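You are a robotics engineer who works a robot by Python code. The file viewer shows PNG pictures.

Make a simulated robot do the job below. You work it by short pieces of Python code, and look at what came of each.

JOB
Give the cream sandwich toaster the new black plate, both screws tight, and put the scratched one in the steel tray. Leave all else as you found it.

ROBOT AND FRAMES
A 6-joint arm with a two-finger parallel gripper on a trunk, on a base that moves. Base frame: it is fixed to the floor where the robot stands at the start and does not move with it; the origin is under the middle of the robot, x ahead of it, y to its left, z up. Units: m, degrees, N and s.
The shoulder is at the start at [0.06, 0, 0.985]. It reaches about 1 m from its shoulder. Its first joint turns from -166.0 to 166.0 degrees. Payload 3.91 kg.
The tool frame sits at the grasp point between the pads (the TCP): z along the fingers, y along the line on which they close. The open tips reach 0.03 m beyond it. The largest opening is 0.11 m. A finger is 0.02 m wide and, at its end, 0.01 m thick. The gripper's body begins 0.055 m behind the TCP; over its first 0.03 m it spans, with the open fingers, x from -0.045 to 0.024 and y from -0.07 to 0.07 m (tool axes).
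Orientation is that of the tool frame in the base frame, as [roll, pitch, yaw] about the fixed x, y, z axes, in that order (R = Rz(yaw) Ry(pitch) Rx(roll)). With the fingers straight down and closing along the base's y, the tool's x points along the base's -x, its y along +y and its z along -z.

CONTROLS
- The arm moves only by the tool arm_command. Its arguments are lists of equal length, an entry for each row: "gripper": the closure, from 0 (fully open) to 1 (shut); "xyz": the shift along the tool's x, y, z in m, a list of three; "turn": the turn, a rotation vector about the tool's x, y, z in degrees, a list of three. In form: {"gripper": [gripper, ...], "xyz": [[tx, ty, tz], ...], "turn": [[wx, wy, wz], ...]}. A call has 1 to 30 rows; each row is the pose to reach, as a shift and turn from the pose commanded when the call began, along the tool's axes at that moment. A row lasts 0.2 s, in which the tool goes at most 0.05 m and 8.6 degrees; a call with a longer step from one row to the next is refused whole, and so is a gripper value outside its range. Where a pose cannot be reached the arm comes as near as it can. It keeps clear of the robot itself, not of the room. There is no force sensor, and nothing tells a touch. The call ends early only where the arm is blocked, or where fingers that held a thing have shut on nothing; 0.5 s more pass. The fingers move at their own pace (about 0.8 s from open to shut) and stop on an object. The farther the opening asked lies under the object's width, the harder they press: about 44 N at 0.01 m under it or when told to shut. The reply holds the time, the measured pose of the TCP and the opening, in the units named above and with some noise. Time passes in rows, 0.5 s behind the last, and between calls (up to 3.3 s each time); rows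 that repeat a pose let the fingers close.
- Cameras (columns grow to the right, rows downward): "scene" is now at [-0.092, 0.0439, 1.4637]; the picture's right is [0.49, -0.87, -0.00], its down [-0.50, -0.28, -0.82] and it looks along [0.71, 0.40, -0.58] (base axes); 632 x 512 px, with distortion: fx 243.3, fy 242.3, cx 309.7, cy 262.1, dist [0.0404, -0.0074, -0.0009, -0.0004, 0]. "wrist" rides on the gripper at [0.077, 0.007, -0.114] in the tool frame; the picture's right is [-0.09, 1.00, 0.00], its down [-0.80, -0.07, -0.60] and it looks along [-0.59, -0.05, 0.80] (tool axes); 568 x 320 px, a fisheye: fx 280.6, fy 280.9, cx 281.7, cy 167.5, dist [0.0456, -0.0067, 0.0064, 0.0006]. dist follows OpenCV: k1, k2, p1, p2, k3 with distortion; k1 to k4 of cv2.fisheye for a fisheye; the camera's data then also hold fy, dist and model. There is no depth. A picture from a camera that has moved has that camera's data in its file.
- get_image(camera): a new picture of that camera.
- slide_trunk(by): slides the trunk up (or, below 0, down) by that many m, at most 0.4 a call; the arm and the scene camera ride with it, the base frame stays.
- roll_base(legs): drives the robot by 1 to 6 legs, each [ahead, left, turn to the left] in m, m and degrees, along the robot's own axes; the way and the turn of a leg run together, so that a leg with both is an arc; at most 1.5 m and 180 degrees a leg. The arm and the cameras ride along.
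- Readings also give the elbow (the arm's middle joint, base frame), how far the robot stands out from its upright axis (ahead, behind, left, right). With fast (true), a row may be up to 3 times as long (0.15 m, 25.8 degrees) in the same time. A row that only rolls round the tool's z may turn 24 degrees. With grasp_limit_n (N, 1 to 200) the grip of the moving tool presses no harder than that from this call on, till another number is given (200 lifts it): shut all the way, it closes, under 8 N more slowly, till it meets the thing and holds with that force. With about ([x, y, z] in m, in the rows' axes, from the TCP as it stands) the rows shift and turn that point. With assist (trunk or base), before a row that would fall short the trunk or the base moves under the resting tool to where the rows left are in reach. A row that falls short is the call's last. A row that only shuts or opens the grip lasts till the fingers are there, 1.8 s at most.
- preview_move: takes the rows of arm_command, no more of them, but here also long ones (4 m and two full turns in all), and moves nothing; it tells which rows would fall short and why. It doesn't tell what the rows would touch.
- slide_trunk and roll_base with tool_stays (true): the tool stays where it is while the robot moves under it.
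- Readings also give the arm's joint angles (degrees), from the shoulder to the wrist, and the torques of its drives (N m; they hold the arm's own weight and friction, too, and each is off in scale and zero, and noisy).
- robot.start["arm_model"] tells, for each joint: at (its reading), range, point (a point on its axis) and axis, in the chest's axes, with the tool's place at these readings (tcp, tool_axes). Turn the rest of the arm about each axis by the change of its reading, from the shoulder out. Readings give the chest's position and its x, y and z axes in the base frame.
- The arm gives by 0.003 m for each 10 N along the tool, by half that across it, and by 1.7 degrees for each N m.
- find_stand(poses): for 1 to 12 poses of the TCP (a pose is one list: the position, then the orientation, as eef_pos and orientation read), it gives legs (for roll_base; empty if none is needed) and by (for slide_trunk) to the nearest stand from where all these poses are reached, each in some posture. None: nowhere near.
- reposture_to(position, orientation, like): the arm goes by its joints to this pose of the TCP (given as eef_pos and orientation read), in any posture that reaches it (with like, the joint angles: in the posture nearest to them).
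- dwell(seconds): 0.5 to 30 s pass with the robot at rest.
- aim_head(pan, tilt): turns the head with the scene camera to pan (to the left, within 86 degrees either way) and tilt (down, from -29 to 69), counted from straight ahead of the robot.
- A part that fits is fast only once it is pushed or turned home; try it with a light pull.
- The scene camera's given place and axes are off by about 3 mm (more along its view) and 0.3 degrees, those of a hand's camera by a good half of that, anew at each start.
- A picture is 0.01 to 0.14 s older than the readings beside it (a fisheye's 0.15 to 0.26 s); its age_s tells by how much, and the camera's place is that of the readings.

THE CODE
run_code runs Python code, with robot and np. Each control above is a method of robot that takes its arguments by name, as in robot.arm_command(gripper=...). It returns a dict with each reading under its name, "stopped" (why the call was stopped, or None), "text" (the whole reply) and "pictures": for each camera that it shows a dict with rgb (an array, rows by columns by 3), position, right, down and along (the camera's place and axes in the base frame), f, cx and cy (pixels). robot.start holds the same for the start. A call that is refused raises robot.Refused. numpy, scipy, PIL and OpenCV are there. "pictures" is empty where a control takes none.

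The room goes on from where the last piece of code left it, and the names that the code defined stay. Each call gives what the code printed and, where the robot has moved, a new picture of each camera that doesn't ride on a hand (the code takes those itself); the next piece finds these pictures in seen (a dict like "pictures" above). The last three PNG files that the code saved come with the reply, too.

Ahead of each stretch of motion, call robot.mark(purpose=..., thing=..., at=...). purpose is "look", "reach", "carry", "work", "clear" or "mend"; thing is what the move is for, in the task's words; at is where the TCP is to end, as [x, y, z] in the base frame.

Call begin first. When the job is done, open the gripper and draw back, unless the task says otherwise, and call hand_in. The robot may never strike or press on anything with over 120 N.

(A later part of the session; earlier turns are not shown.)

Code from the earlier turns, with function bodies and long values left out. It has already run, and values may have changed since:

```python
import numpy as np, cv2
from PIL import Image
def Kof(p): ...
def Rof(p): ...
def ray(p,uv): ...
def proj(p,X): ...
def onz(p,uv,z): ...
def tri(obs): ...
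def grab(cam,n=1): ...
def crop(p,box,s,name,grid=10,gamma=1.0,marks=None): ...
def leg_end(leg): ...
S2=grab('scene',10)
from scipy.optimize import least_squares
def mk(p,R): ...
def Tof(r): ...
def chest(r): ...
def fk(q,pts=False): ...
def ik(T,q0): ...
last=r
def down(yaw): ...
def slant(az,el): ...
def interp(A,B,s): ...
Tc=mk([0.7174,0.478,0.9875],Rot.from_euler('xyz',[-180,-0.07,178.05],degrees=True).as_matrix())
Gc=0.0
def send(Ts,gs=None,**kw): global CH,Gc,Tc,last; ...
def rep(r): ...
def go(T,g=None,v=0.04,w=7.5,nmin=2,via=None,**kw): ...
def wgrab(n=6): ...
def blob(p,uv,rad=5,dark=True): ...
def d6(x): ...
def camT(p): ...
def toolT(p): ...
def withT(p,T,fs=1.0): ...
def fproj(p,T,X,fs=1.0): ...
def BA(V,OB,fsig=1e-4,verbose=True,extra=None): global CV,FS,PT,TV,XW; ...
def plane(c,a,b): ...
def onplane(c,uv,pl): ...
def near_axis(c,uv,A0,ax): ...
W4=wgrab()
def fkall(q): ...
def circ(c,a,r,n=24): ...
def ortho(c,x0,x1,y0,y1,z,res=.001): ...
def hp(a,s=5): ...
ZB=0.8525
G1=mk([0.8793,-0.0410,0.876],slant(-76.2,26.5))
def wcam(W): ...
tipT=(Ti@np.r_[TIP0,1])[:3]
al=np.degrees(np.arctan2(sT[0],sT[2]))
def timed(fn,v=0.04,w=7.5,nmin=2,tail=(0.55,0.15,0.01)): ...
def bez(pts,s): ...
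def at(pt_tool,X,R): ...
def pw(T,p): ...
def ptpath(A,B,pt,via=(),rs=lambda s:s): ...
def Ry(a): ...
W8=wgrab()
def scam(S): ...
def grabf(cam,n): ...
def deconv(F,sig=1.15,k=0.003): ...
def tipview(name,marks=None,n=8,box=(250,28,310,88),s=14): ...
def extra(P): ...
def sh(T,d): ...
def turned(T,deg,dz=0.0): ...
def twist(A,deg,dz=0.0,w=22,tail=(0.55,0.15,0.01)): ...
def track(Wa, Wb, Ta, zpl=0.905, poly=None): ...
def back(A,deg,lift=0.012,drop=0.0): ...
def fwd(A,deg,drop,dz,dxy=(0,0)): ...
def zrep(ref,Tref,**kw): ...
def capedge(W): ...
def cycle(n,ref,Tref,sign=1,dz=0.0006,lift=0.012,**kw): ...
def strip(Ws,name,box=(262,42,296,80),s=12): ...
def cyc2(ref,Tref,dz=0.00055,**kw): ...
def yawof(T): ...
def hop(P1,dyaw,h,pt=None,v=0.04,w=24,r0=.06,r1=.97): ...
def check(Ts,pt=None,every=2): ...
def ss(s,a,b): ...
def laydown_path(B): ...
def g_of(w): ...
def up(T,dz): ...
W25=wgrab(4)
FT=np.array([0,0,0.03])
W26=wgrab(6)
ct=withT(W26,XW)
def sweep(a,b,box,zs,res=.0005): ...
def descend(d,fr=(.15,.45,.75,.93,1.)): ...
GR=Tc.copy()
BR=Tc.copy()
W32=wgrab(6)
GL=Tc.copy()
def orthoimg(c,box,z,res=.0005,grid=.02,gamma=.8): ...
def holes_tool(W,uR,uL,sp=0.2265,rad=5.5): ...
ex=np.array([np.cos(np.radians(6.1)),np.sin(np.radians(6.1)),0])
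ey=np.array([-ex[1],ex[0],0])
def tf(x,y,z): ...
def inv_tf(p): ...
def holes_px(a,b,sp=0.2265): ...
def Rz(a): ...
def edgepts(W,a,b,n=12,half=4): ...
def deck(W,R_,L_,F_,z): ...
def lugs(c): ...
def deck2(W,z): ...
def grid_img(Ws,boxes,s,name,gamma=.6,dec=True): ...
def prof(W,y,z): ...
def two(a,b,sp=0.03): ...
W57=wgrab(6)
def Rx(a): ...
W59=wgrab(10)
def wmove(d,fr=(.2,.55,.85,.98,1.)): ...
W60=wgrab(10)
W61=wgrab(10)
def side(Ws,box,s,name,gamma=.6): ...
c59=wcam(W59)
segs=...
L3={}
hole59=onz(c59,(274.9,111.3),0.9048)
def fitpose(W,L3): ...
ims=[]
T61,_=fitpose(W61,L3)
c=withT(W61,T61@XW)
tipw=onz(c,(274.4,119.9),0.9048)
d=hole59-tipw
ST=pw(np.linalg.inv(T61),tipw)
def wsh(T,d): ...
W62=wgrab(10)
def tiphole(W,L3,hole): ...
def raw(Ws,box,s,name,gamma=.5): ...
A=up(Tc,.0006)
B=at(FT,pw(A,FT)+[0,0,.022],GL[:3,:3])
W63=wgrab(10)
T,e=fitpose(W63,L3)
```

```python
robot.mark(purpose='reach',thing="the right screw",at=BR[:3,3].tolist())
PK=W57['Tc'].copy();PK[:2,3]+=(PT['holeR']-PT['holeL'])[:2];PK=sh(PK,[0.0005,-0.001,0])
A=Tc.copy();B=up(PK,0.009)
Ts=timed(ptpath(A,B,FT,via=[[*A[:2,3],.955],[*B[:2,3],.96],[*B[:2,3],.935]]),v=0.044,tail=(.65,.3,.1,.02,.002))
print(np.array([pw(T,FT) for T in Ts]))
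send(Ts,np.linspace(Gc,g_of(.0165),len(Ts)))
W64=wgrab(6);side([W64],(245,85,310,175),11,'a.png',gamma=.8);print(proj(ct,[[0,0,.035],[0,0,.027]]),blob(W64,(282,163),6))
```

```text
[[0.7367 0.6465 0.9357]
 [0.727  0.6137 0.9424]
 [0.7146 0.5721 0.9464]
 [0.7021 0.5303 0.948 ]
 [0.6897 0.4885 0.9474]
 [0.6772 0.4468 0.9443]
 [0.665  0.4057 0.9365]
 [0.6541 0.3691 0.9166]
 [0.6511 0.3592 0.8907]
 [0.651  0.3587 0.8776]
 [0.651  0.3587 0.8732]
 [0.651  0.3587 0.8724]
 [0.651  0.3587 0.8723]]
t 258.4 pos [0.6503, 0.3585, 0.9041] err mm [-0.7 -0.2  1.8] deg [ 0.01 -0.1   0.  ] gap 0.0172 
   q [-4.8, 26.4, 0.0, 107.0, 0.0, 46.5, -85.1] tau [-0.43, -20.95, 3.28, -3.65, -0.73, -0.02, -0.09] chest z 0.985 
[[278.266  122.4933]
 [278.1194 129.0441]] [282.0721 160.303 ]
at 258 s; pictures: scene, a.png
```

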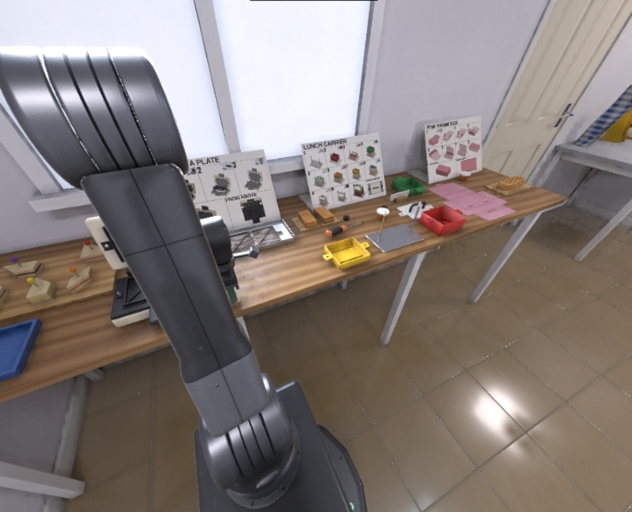

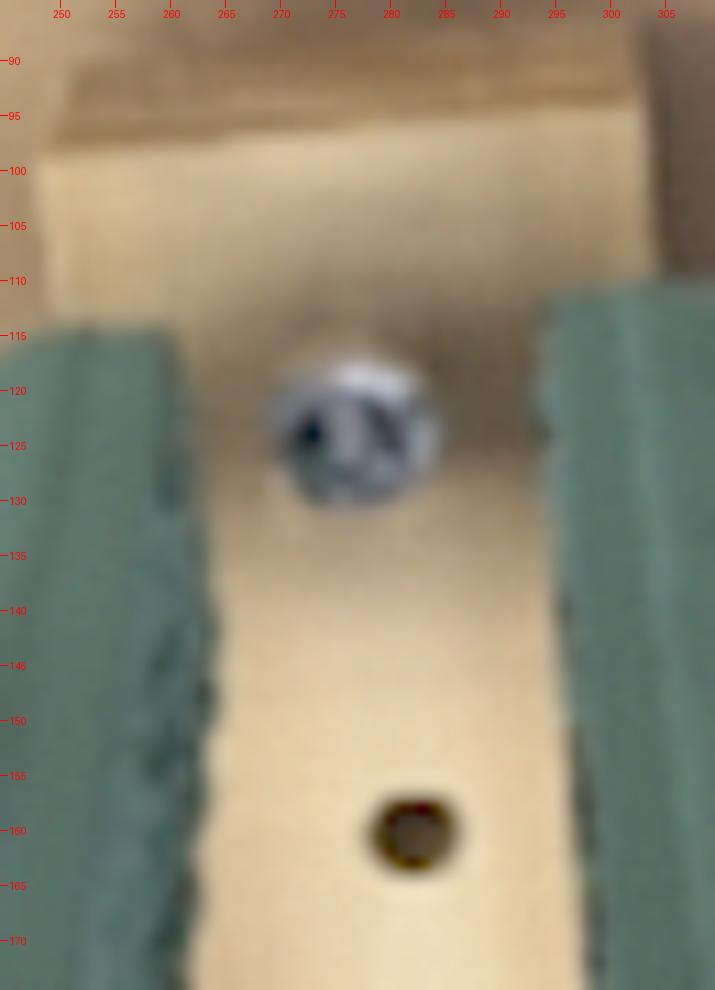

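```python
send(descend([0,-0.0008,0.0086],fr=(.25,.6,.88,.99,1.)))
W65=wgrab(6);side([W65],(250,100,305,180),12,'a.png',gamma=.8)
```

```text
t 259.5 pos [0.6505, 0.3593, 0.8946] err mm [-1.3  0.6  0.9] deg [ 0.01 -0.1   0.  ] gap 0.0172 
   q [-4.9, 27.4, 0.0, 107.4, 0.0, 45.1, -85.0] tau [-0.66, -22.32, 2.73, -4.08, -0.65, 0.04, -0.08] chest z 0.985
at 260 s; pictures: scene, a.png
```

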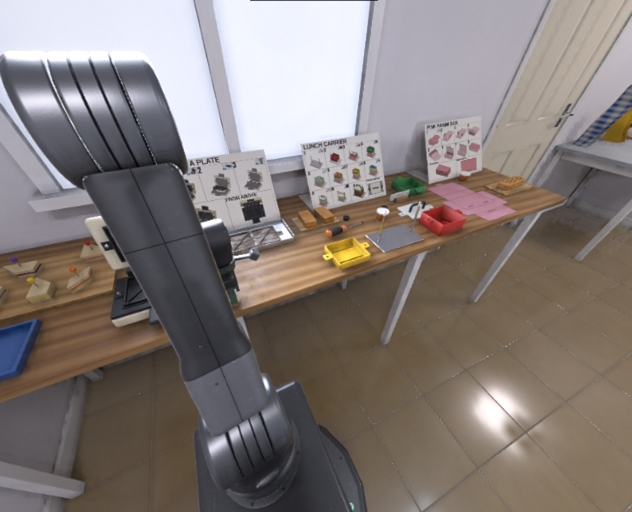

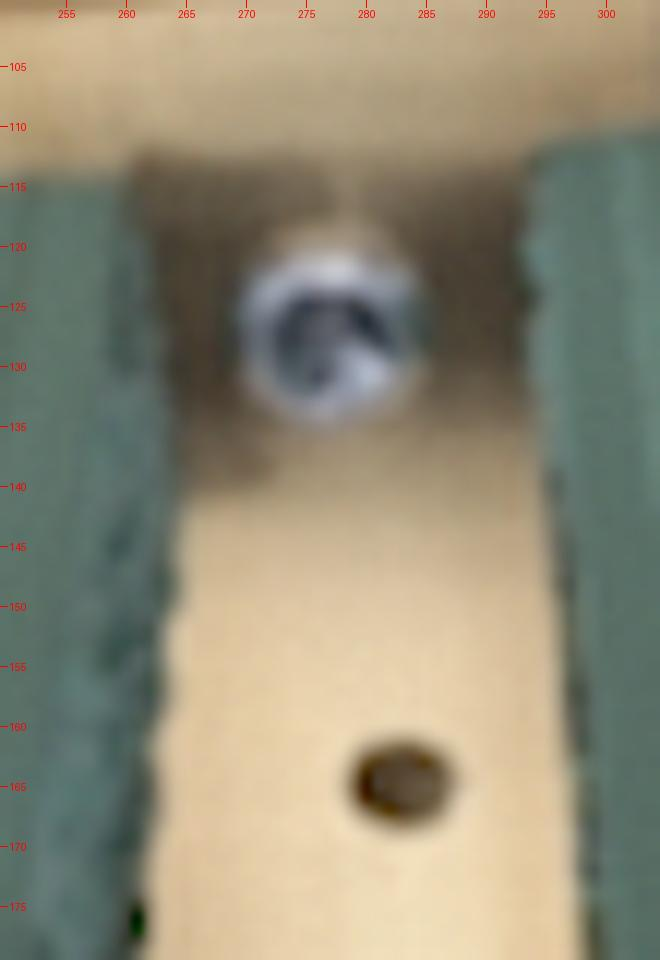

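```python
for z in (.029,.030,.031): print(z,np.linalg.norm((onz(ct,(277,127.5),z-.0018)-onz(ct,(282.9,164.7),z))[:2]))
A=sh(Tc,[0.0005,-0.0006,0.0003])
send([A,A,A],[Gc,1.0,1.0]);
if last['finger_gap']>0.009: send([A],[1.0])
W66=wgrab(6)
robot.mark(purpose='carry',thing="the right screw",at=up(GR,.003)[:3,3].tolist())
A=Tc.copy();send([up(A,z) for z in (.002,.006,.012,.018,.0215,.022)])
W67=wgrab(10)
strip([W66,W67],'a.png',box=(255,95,300,150),s=15)
```

```text
0.029 0.027242186511268467
0.03 0.02742898011117567
0.031 0.027615773754254398
t 261.4 pos [0.6527, 0.358, 0.8949] err mm [ 0.3 -0.3  1.5] deg [0. 0. 0.] gap 0.0081 
   q [-4.7, 27.6, 0.0, 107.1, 0.0, 45.3, -85.2] tau [-0.02, -21.42, 2.29, -3.94, -0.7, 0.04, -0.07] chest z 0.985 
t 262.7 pos [0.6502, 0.3586, 0.9177] err mm [-2.2  0.3  2.3] deg [-0.01  0.1  -0.1 ] gap 0.0081 
   q [-4.8, 24.9, 0.0, 106.1, 0.0, 49.1, -85.1] tau [0.04, -20.92, 2.48, -4.53, -0.68, 0.07, -0.06] chest z 0.985
at 263 s; pictures: scene, a.png
```

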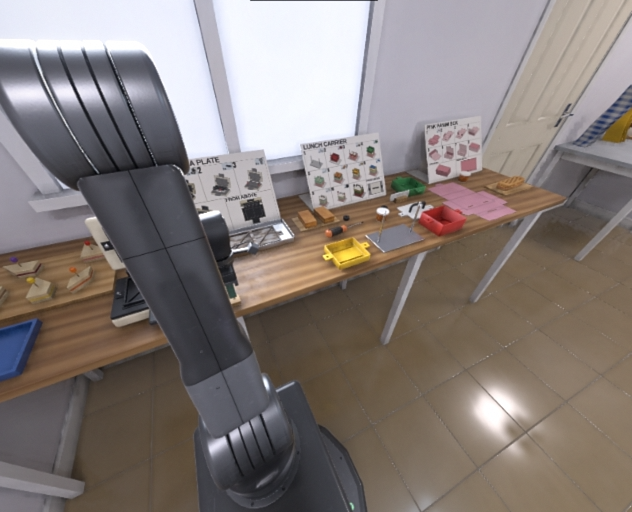

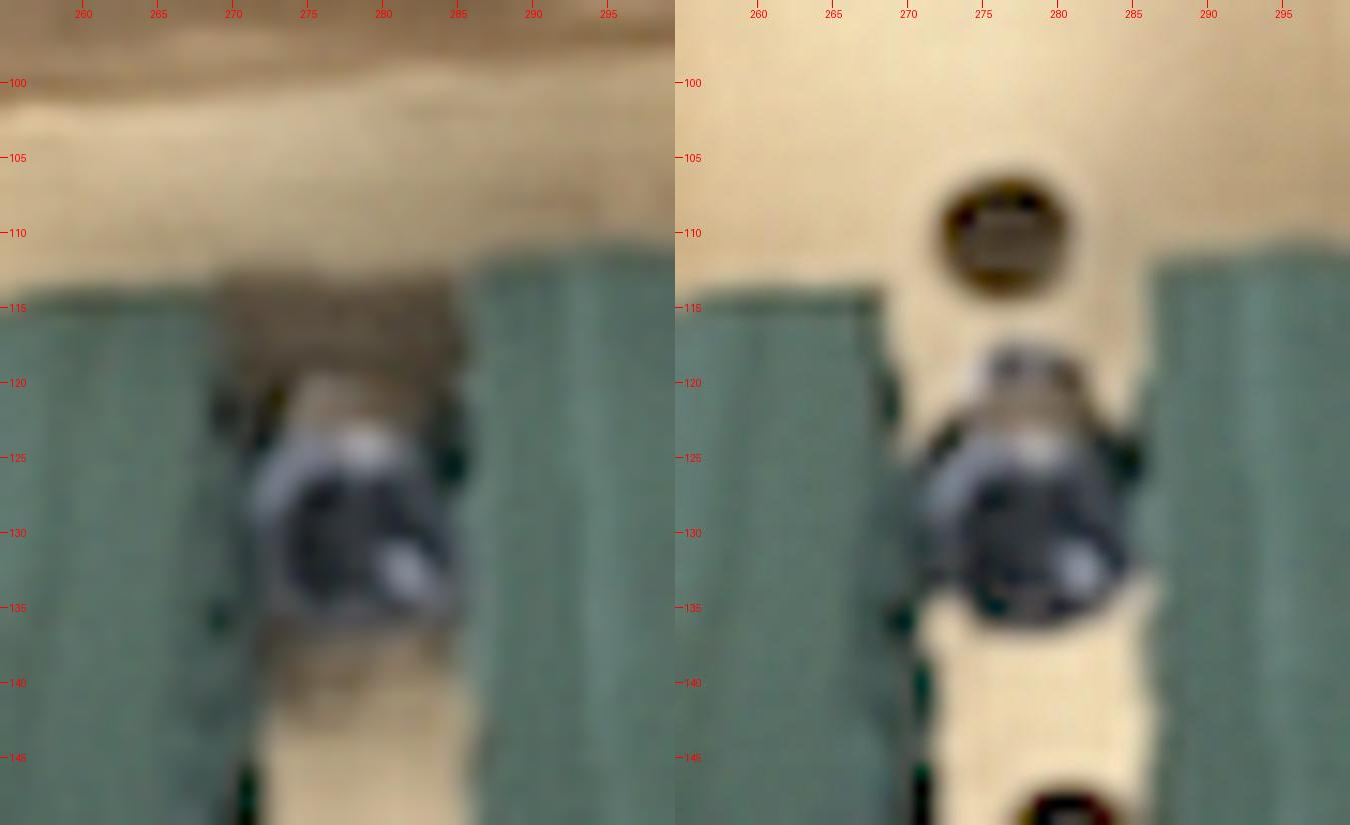

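```python
ST=onz(ct,(278,120.7),0.0345);print(ST)
HR=pw(GR,np.array([-0.0021,0.0,0.03]));HR[2]=0.9048-0.0017
A=Tc.copy();B=at(ST,HR+[0,0,0.009],GR[:3,:3])
Ts=timed(ptpath(A,B,ST,via=[[*A[:2,3],.95],[*A[:2,3],.95],[*HR[:2],.95]]),v=0.035,tail=(.65,.3,.1,.02,.002))
print(np.array([pw(T,ST) for T in Ts]))
send(Ts)
W68=wgrab(10);side([W68],(245,85,310,165),12,'a.png',gamma=.6);crop(W68,(140,50,420,215),5,'b.png',grid=10,gamma=.6)
```

```text
[ 0.0014 -0.      0.0345]
[[0.6526 0.3572 0.8932]
 [0.6546 0.359  0.9177]
 [0.6713 0.3702 0.9394]
 [0.6968 0.3867 0.9437]
 [0.7227 0.4034 0.9412]
 [0.7478 0.4195 0.9336]
 [0.7623 0.4288 0.9236]
 [0.7664 0.4314 0.9158]
 [0.7668 0.4317 0.9128]
 [0.7668 0.4317 0.9122]
 [0.7668 0.4317 0.9121]]
t 265.0 pos [0.7666, 0.4333, 0.9473] err mm [-0.   0.2  0.7] deg [-0.01  0.1  -0.1 ] gap 0.0081 
   q [-10.7, 34.7, 0.0, 83.3, 0.0, 62.0, -79.2] tau [-0.2, -28.67, 2.96, -5.72, -0.86, -0.07, -0.1] chest z 0.985
at 265 s; pictures: scene, a.png, b.png
```

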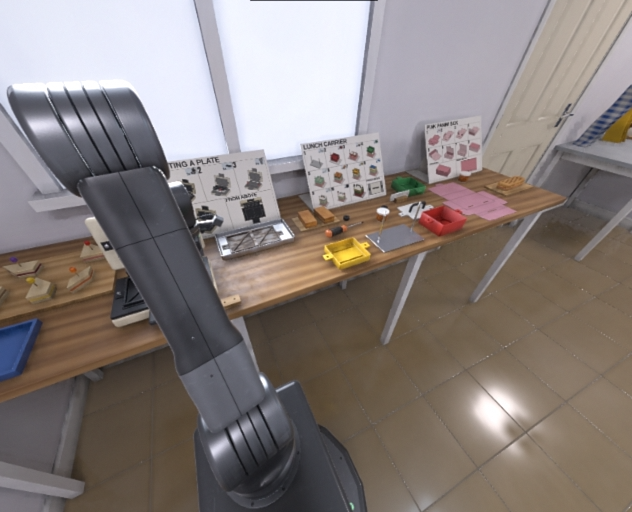

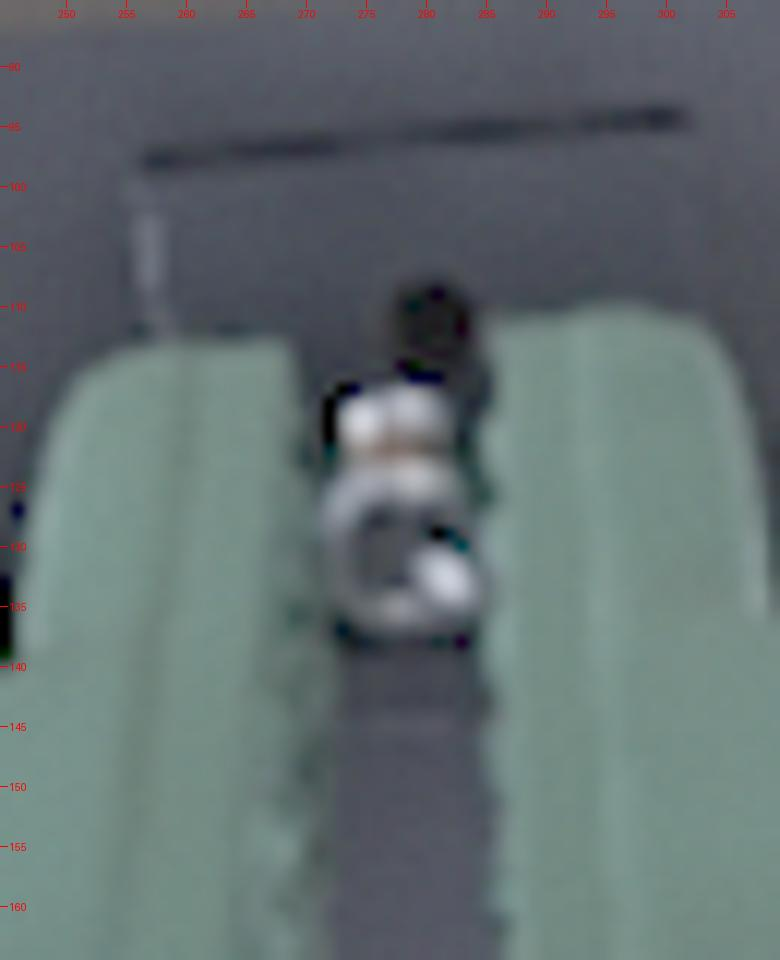

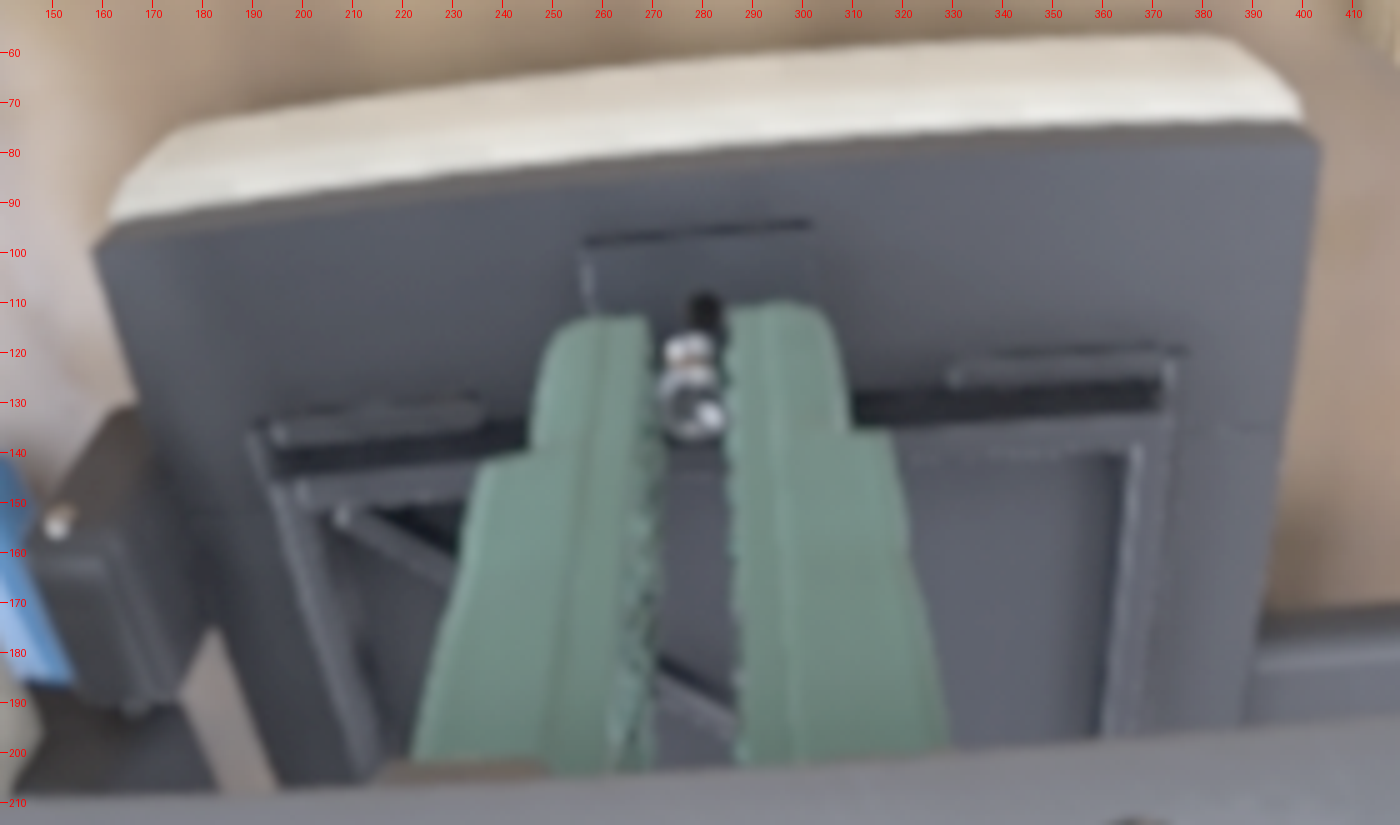

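```python
def mkL3(W,segs):
    c=wcam(W);L={}
    for n,(a,b,z) in segs.items():
        P=onz(c,edgepts(W,a,b,n=8,half=3),z);m=P.mean(0);d=np.linalg.svd(P-m)[2][0];L[n]=(m,np.array([-d[1],d[0],0]),z,P[0],P[-1]);print(n,m,d,np.std((P-m)@L[n][1]).round(5))
    return L
R3=mkL3(W68,{'front':((403,86),(394,155),.9),'back':((159,104),(165,126),.9),'e1':((170,92),(230,84),.896),'e2':((245,82),(310,76.5),.896),'e3':((325,75.7),(390,73.5),.896)})
ST=onz(ct,(277.4,120.5),0.0345)
hole68=onz(wcam(W68),(280.4,112),0.9048);d=hole68-pw(toolT(W68),ST);print(hole68,d)
send(wmove([d[0]*.85,d[1]*.85,d[2]+0.0018],fr=(.25,.6,.88,.99,1.,1.)))
W69=wgrab(8);tiphole(W69,R3,hole68);raw([W68,W69],(260,102,292,140),18,'a.png')
```

```text
front [0.6867 0.4348 0.9   ] [-0.1072  0.9942 -0.    ] 0.00012
back [0.8433 0.4326 0.9   ] [-0.1062  0.9943  0.    ] 4e-05
e1 [0.8162 0.4163 0.896 ] [-0.9944 -0.1061 -0.    ] 5e-05
e2 [0.7677 0.4111 0.896 ] [-0.9942 -0.1079 -0.    ] 5e-05
e3 [0.719  0.4058 0.896 ] [-0.9944 -0.1055 -0.    ] 4e-05
[0.7656 0.429  0.9048] [-0.0017 -0.0016 -0.0083]
t 266.3 pos [0.7652, 0.4336, 0.9414] err mm [-0.   1.8  1.3] deg [-0.01  0.1  -0.1 ] gap 0.0081 
   q [-10.7, 35.0, 0.0, 84.0, 0.0, 61.0, -79.2] tau [-0.1, -29.22, 2.96, -5.68, -0.83, 0.08, -0.14] chest z 0.985 
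tip-hole mm [-0.24  1.    1.42] 0.15 [276.8618 117.9163]
at 266 s; pictures: scene, a.png
```

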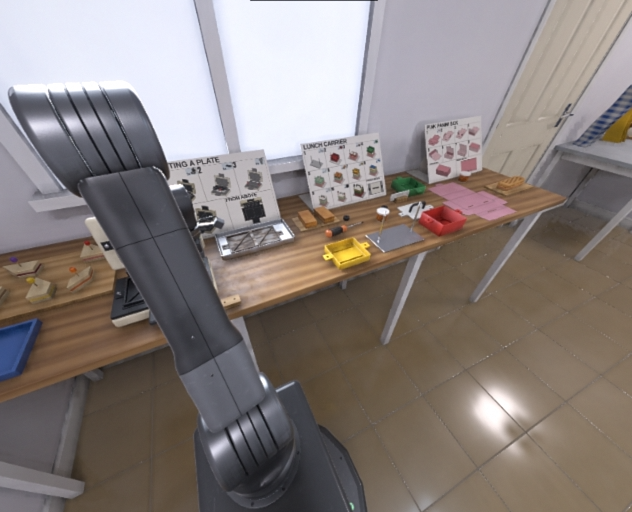

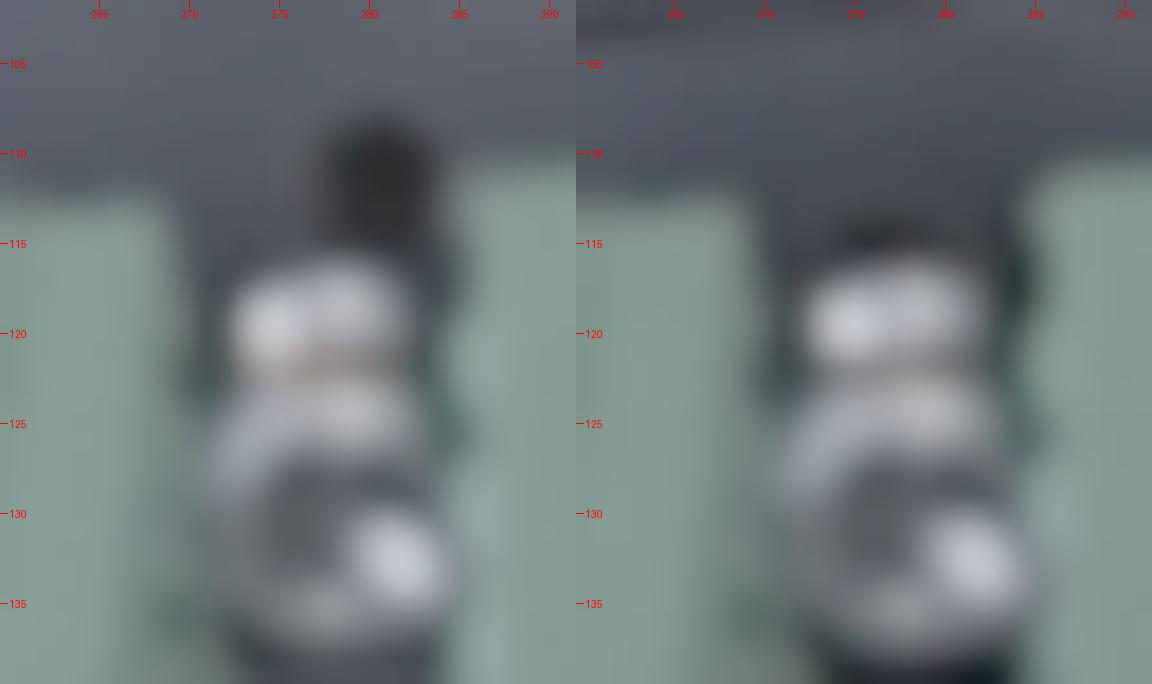

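```python
A=Tc.copy();d=-ey*0.0009+ex*0.0002
send([wsh(A,d*.7),wsh(A,d+[0,0,-.0004]),wsh(A,d+[0,0,-.0015]),wsh(A,d+[0,0,-.003]),wsh(A,d+[0,0,-.0044]),wsh(A,d+[0,0,-.005]),wsh(A,d+[0,0,-.005])])
W70=wgrab(8);tiphole(W70,R3,hole68);raw([W69,W70],(260,102,292,140),18,'a.png')
```

```text
t 267.8 pos [0.764, 0.4314, 0.937] err mm [-1.5  0.5  1.9] deg [-0.01  0.1  -0.1 ] gap 0.0081 
   q [-10.6, 35.3, 0.0, 84.5, 0.0, 60.2, -79.4] tau [0.01, -29.09, 1.94, -5.14, -0.79, 0.15, -0.15] chest z 0.985 
tip-hole mm [-0.8   0.18 -2.85] 0.12 [275.9186 122.588 ]
at 268 s; pictures: scene, a.png
```

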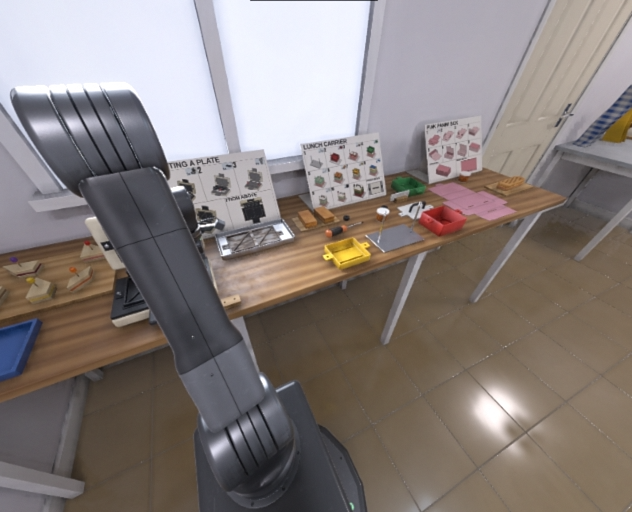

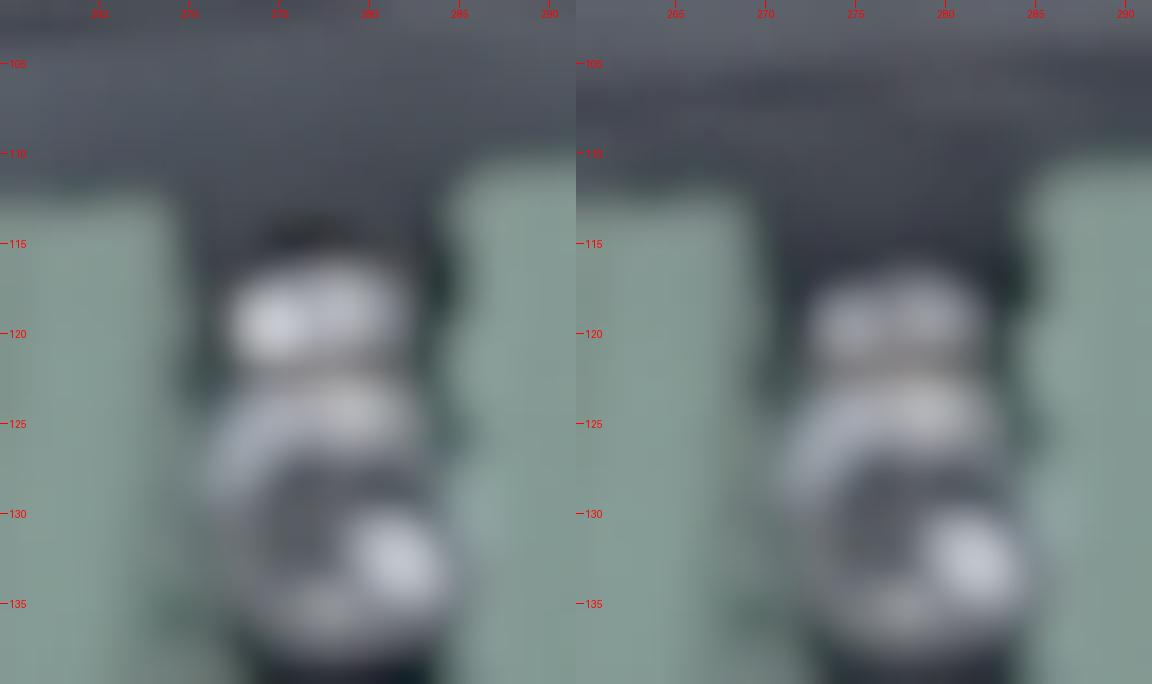

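```python
A=Tc.copy();d=ex*0.0005
send([wsh(A,d+[0,0,-.0008]),wsh(A,d+[0,0,-.0017]),wsh(A,d+[0,0,-.002]),wsh(A,d+[0,0,-.002])])
W71=wgrab(8);tiphole(W71,R3,hole68);raw([W70,W71],(260,102,292,140),18,'a.png')
```

```text
t 268.7 pos [0.7663, 0.4322, 0.9343] err mm [0.3 1.2 1.2] deg [ 0.  -0.  -0.1] gap 0.0081 
   q [-10.6, 35.6, 0.0, 84.5, 0.0, 59.9, -79.4] tau [0.59, -30.34, 2.46, -4.99, -0.85, 0.4, -0.11] chest z 0.9844 
tip-hole mm [ 0.53  0.53 -6.01] 0.15 [278.1067 124.4327]
at 269 s; pictures: scene, a.png
```

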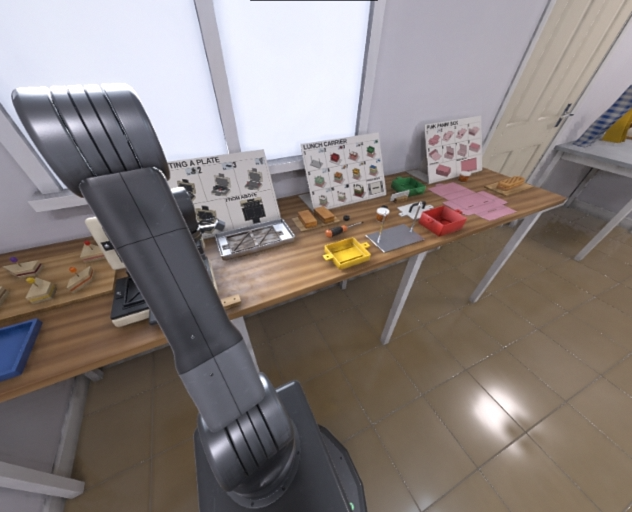

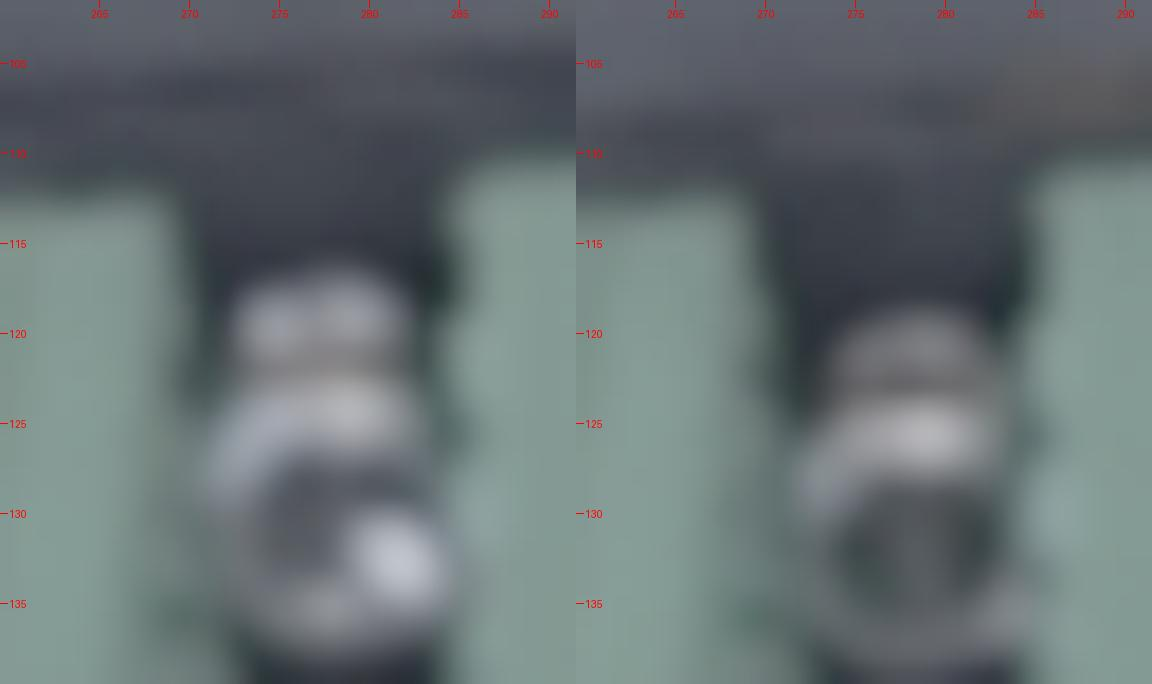

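```python
A=Tc.copy()
robot.mark(purpose='clear',thing="the right screw",at=up(A,.024)[:3,3].tolist())
send([A,A,A,up(A,.004),up(A,.012),up(A,.02),up(A,.0236),up(A,.024)],[g_of(.022)]*8)
W72=wgrab(8);side([W26,W72],(250,88,305,142),12,'a.png',gamma=.7)
S10=grab('scene',6)
ims=[]
for S in (S2,S10):
    crop(S,(280,205,380,275),8,'_t.jpg');ims.append(np.array(Image.open('_t.jpg')))
Image.fromarray(np.concatenate(ims,0)).save('b.png')
c=wcam(W25);print(onz(c,(277.7,193),0.8829),onz(c,(277,34.5),0.8557),PT['hang'],PT['tip'])
```

```text
t 271.1 pos [0.7644, 0.4318, 0.9585] err mm [-1.6  0.8  1.4] deg [ 0.  -0.  -0.1] gap 0.0222 
   q [-10.5, 33.6, 0.0, 83.1, 0.0, 63.3, -79.4] tau [-0.08, -29.25, 2.43, -5.75, -0.82, 0.13, -0.07] chest z 0.9844 
[ 0.8803 -0.0492  0.8829] [ 0.9233 -0.2346  0.8557] [ 0.8829 -0.0479  0.8823] [ 0.9254 -0.2347  0.855 ]
at 271 s; pictures: scene, a.png, b.png
```

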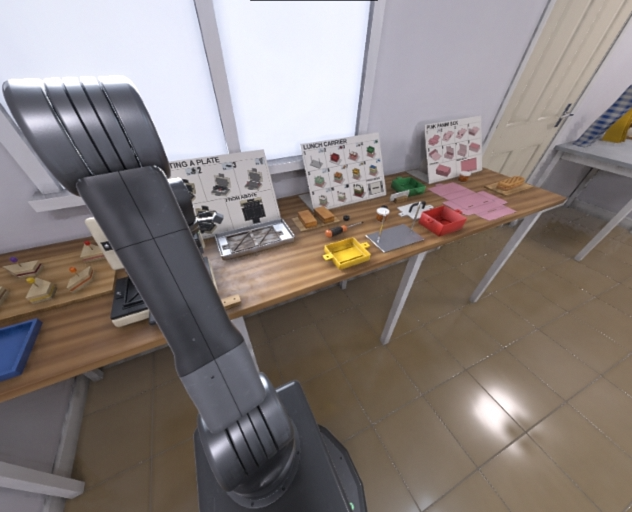

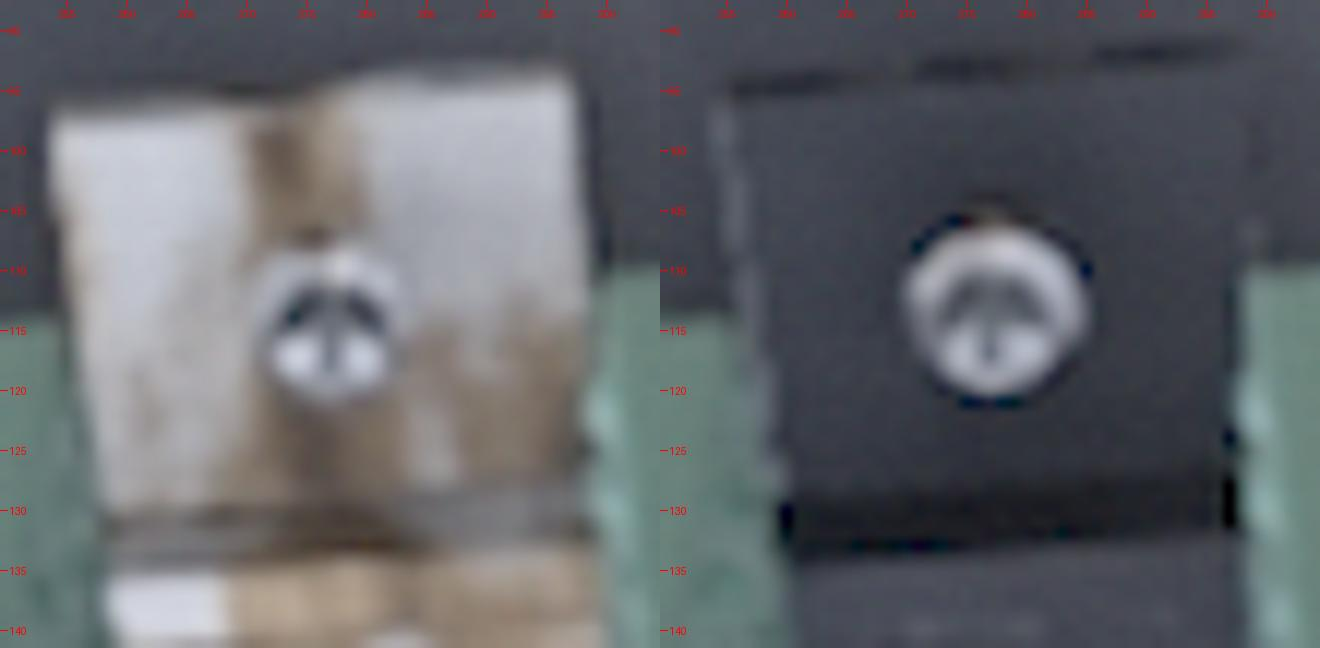

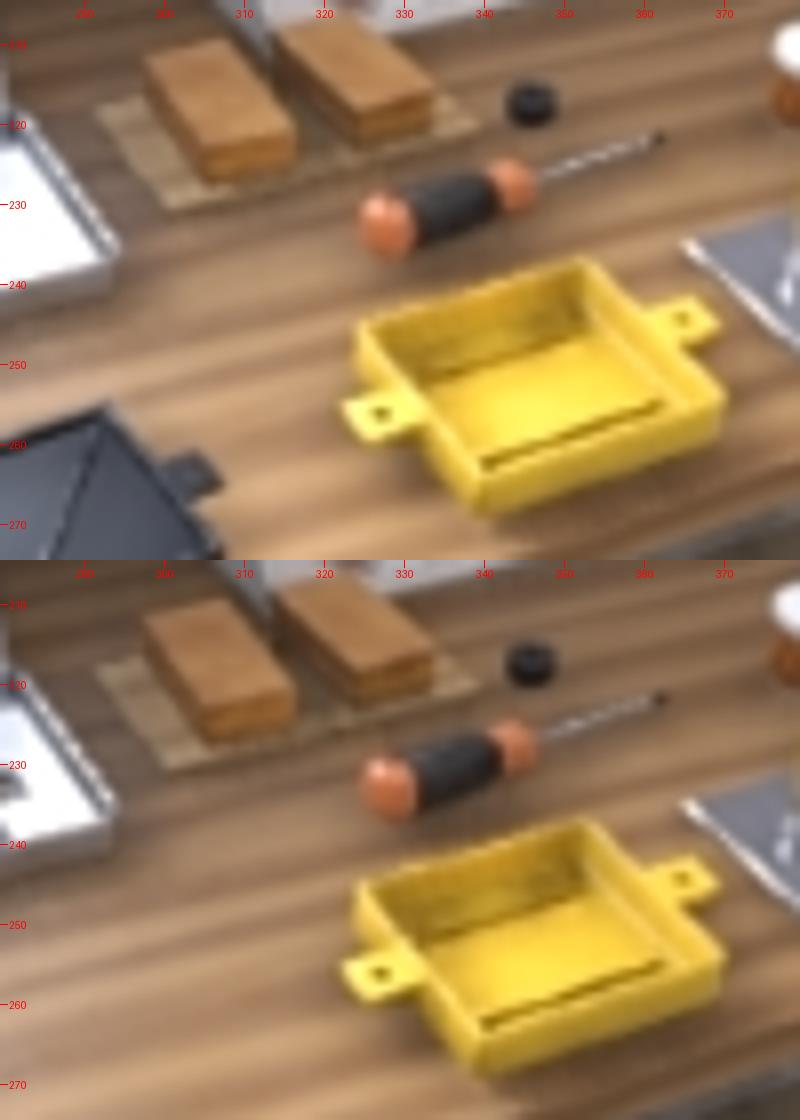

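```python
G2=wsh(G1,[-0.001,-0.001,0])
robot.mark(purpose='reach',thing="the screwdriver",at=G2[:3,3].tolist())
B=W4['Tc'].copy();A=Tc.copy()
Ts=timed(ptpath(A,B,FT,via=[[0.768,0.41,1.0],[0.87,-0.03,0.99]],rs=lambda s:ss(s,.05,1)),v=0.046,w=8.2,tail=(.65,.3,.1,.02,.002))
check(Ts,FT,3)
send(Ts,np.linspace(Gc,0.48,len(Ts)),grasp_limit_n=200)
W73=wgrab(4);raw([W4,W73],(190,0,370,215),4,'a.png',gamma=.9)
S11=grab('scene',3);crop(S11,(280,205,380,275),8,'b.png')
```

```text
0 [ -9.  33.   0.  82.  -0.  65. -81.] 0.0 [0.768 0.42  0.972] [0.768 0.42  0.942] wrist [0.768 0.421 1.177] housing [0.743 0.512 1.176]
3 [ -1.  33.   0.  80. -17.  67. -84.] 0.0 [0.795 0.3   1.002] [0.796 0.292 0.973] wrist [0.785 0.352 1.2  ] housing [0.763 0.442 1.175]
6 [  8.  39.   0.  82. -42.  57. -79.] 0.0 [0.826 0.166 0.995] [0.83  0.149 0.971] wrist [0.802 0.284 1.161] housing [0.771 0.355 1.107]
9 [ 20.  49.   0.  83. -77.  49. -61.] 0.0 [0.858 0.037 0.962] [0.864 0.012 0.945] wrist [0.819 0.202 1.077] housing [0.765 0.237 1.007]
12 [ 27.  59.   0.  78. -96.  49. -49.] 0.0 [ 0.877 -0.032  0.91 ] [ 0.884 -0.058  0.897] wrist [0.833 0.148 0.997] housing [0.765 0.163 0.932]
15 [ 27.  59.   0.  78. -97.  49. -48.] 0.0 [ 0.878 -0.034  0.905] [ 0.884 -0.06   0.892] wrist [0.834 0.146 0.992] housing [0.765 0.16  0.928]
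t 274.5 pos [0.8776, -0.0357, 0.9066] err mm [-0.4 -1.7  1.6] deg [-0.17  0.26 -0.23] gap 0.0554 
   q [26.8, 59.1, 0.0, 78.0, -96.8, 49.0, -48.3] tau [-0.24, -40.43, 2.41, -4.91, -0.39, 0.52, -0.21] chest z 0.9859
at 274 s; pictures: scene, a.png, b.png
```

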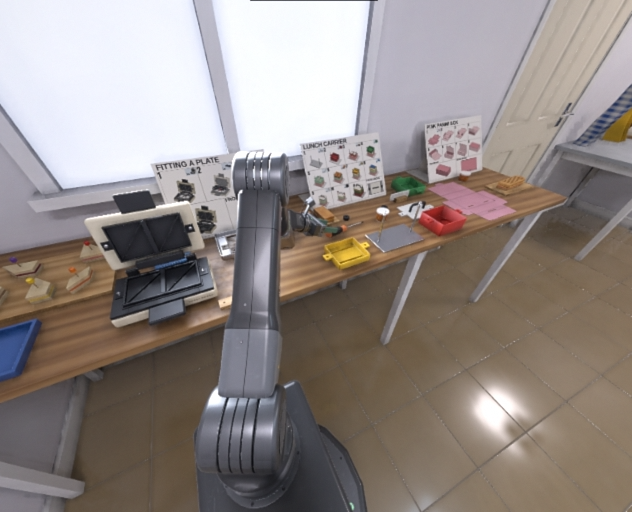

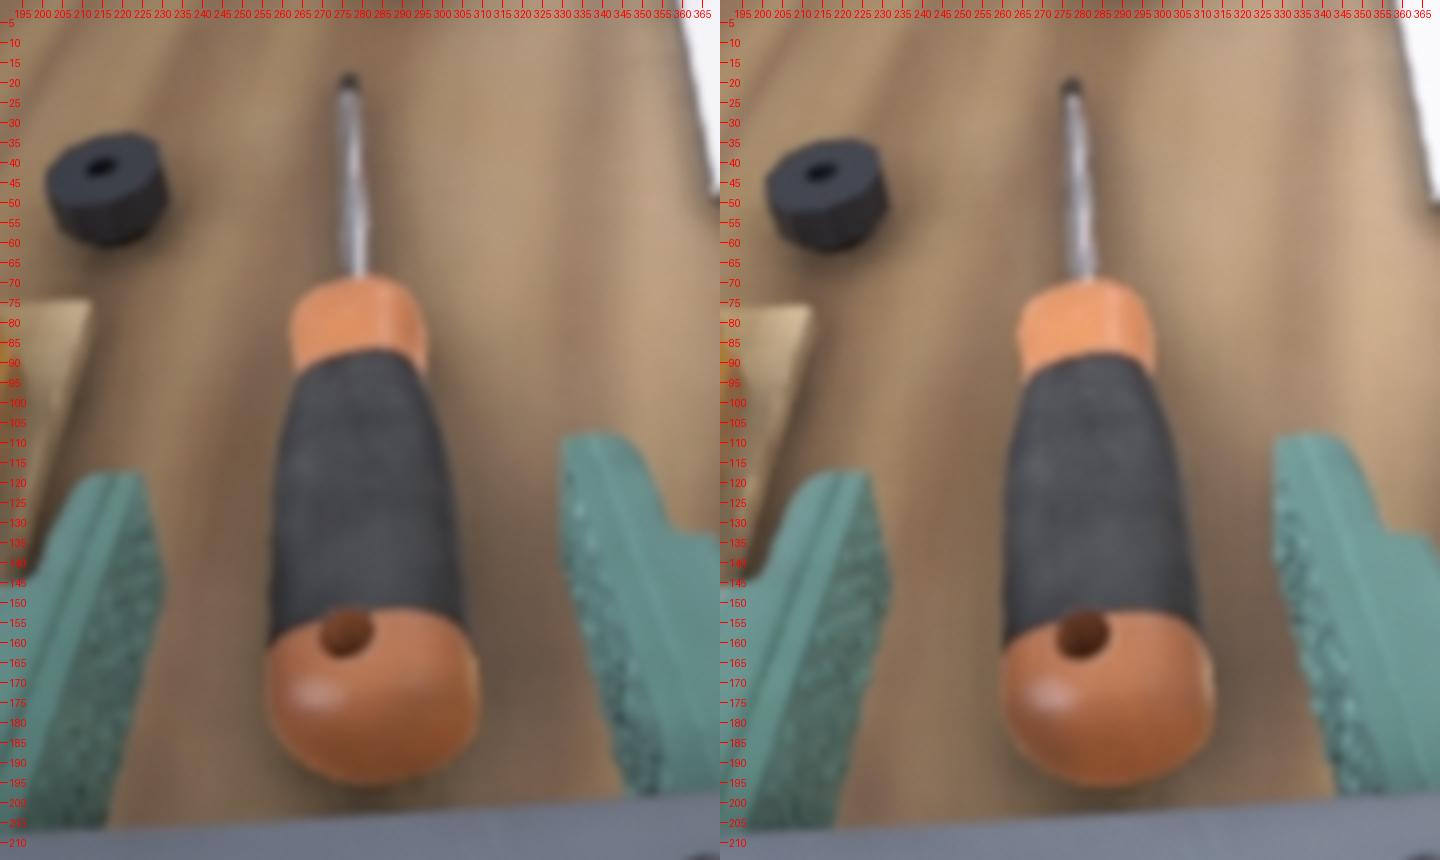

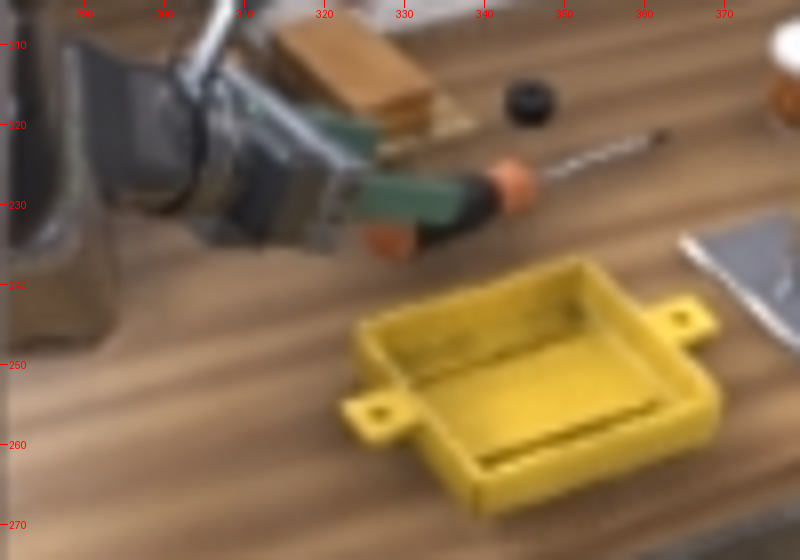

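```python
G2=wsh(G1,[-0.0018,-0.0006,0.0002])
go(G2,v=0.02)
assert last['eef_pos'][2]<0.8795
send([G2],[1.0]);W74=wgrab(4)
assert 0.030<last['finger_gap']<0.034
SP=np.array([0.785,0.345])
B=at(tipT,[*SP,ZB+0.012],down(280)@Ry(-al))
robot.mark(purpose='carry',thing="the screwdriver",at=B[:3,3].tolist())
Ts=timed(ptpath(Tc.copy(),B,tipT,via=[[0.92,-0.22,1.0],[0.785,0.32,0.99]],rs=lambda s:s*s*(3-2*s)),v=0.04,w=8)
check(Ts,tipT,3)
send(Ts);W75=wgrab(4)
raw([W8,W74,W75],(220,0,340,215),4,'a.png',gamma=.8)
```

```text
t 276.2 pos [0.8757, -0.0436, 0.8775] err mm [-1.8 -2.   1.3] deg [-0.15  0.19 -0.05] gap 0.0584 
   q [27.9, 61.7, 0.0, 77.5, -98.0, 47.5, -46.4] tau [-0.15, -40.99, 2.24, -4.19, -0.46, 0.78, -0.05] chest z 0.9859 
t 277.2 pos [0.8754, -0.0421, 0.8772] err mm [-2.1 -0.5  1. ] deg [-0.08 -0.11 -0.12] gap 0.0325 
   q [27.9, 61.6, 0.0, 77.6, -98.2, 47.5, -46.0] tau [0.18, -40.08, 2.11, -4.74, -0.27, 0.57, -0.12] chest z 0.9859 
0 [ 27.  60.   0.  77. -96.  47. -48.] 0.0 [ 0.877 -0.039  0.891] [ 0.924 -0.231  0.869] wrist [0.833 0.139 0.984] housing [0.764 0.155 0.92 ]
3 [ 21.  48.   0.  79. -72.  48. -69.] 0.0 [0.862 0.021 0.981] [ 0.907 -0.166  0.926] wrist [0.823 0.181 1.102] housing [0.778 0.224 1.03 ]
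6 [ 14.  37.   0.  73. -41.  61. -93.] 0.0 [0.842 0.104 1.06 ] [ 0.881 -0.06   0.953] wrist [0.813 0.225 1.223] housing [0.802 0.3   1.165]
9 [  10.   32.    0.   62.  -15.   81. -104.] 0.0 [0.82  0.195 1.122] [0.846 0.082 0.961] wrist [0.806 0.249 1.32 ] housing [0.812 0.34  1.295]
12 [  10.   31.    0.   57.    8.   94. -104.] 0.0 [0.8   0.276 1.134] [0.809 0.235 0.94 ] wrist [0.803 0.249 1.337] housing [0.809 0.343 1.35 ]
15 [  10.   32.    0.   65.   22.   89. -105.] 0.0 [0.787 0.334 1.069] [0.785 0.343 0.871] wrist [0.801 0.255 1.258] housing [0.811 0.343 1.294]
17 [  10.   33.    0.   65.   22.   88. -106.] 0.0 [0.787 0.335 1.063] [0.785 0.345 0.864] wrist [0.801 0.257 1.252] housing [0.811 0.344 1.288]
t 281.7 pos [0.7855, 0.334, 1.0666] err mm [-1.2 -1.5  3.2] deg [-0.31 -0.05  0.  ] gap 0.0325 
   q [9.8, 32.2, 0.0, 65.2, 22.0, 88.5, -105.6] tau [0.58, -30.58, 2.41, -7.24, -0.37, 0.21, -0.22] chest z 0.984
at 282 s; pictures: scene, a.png
```

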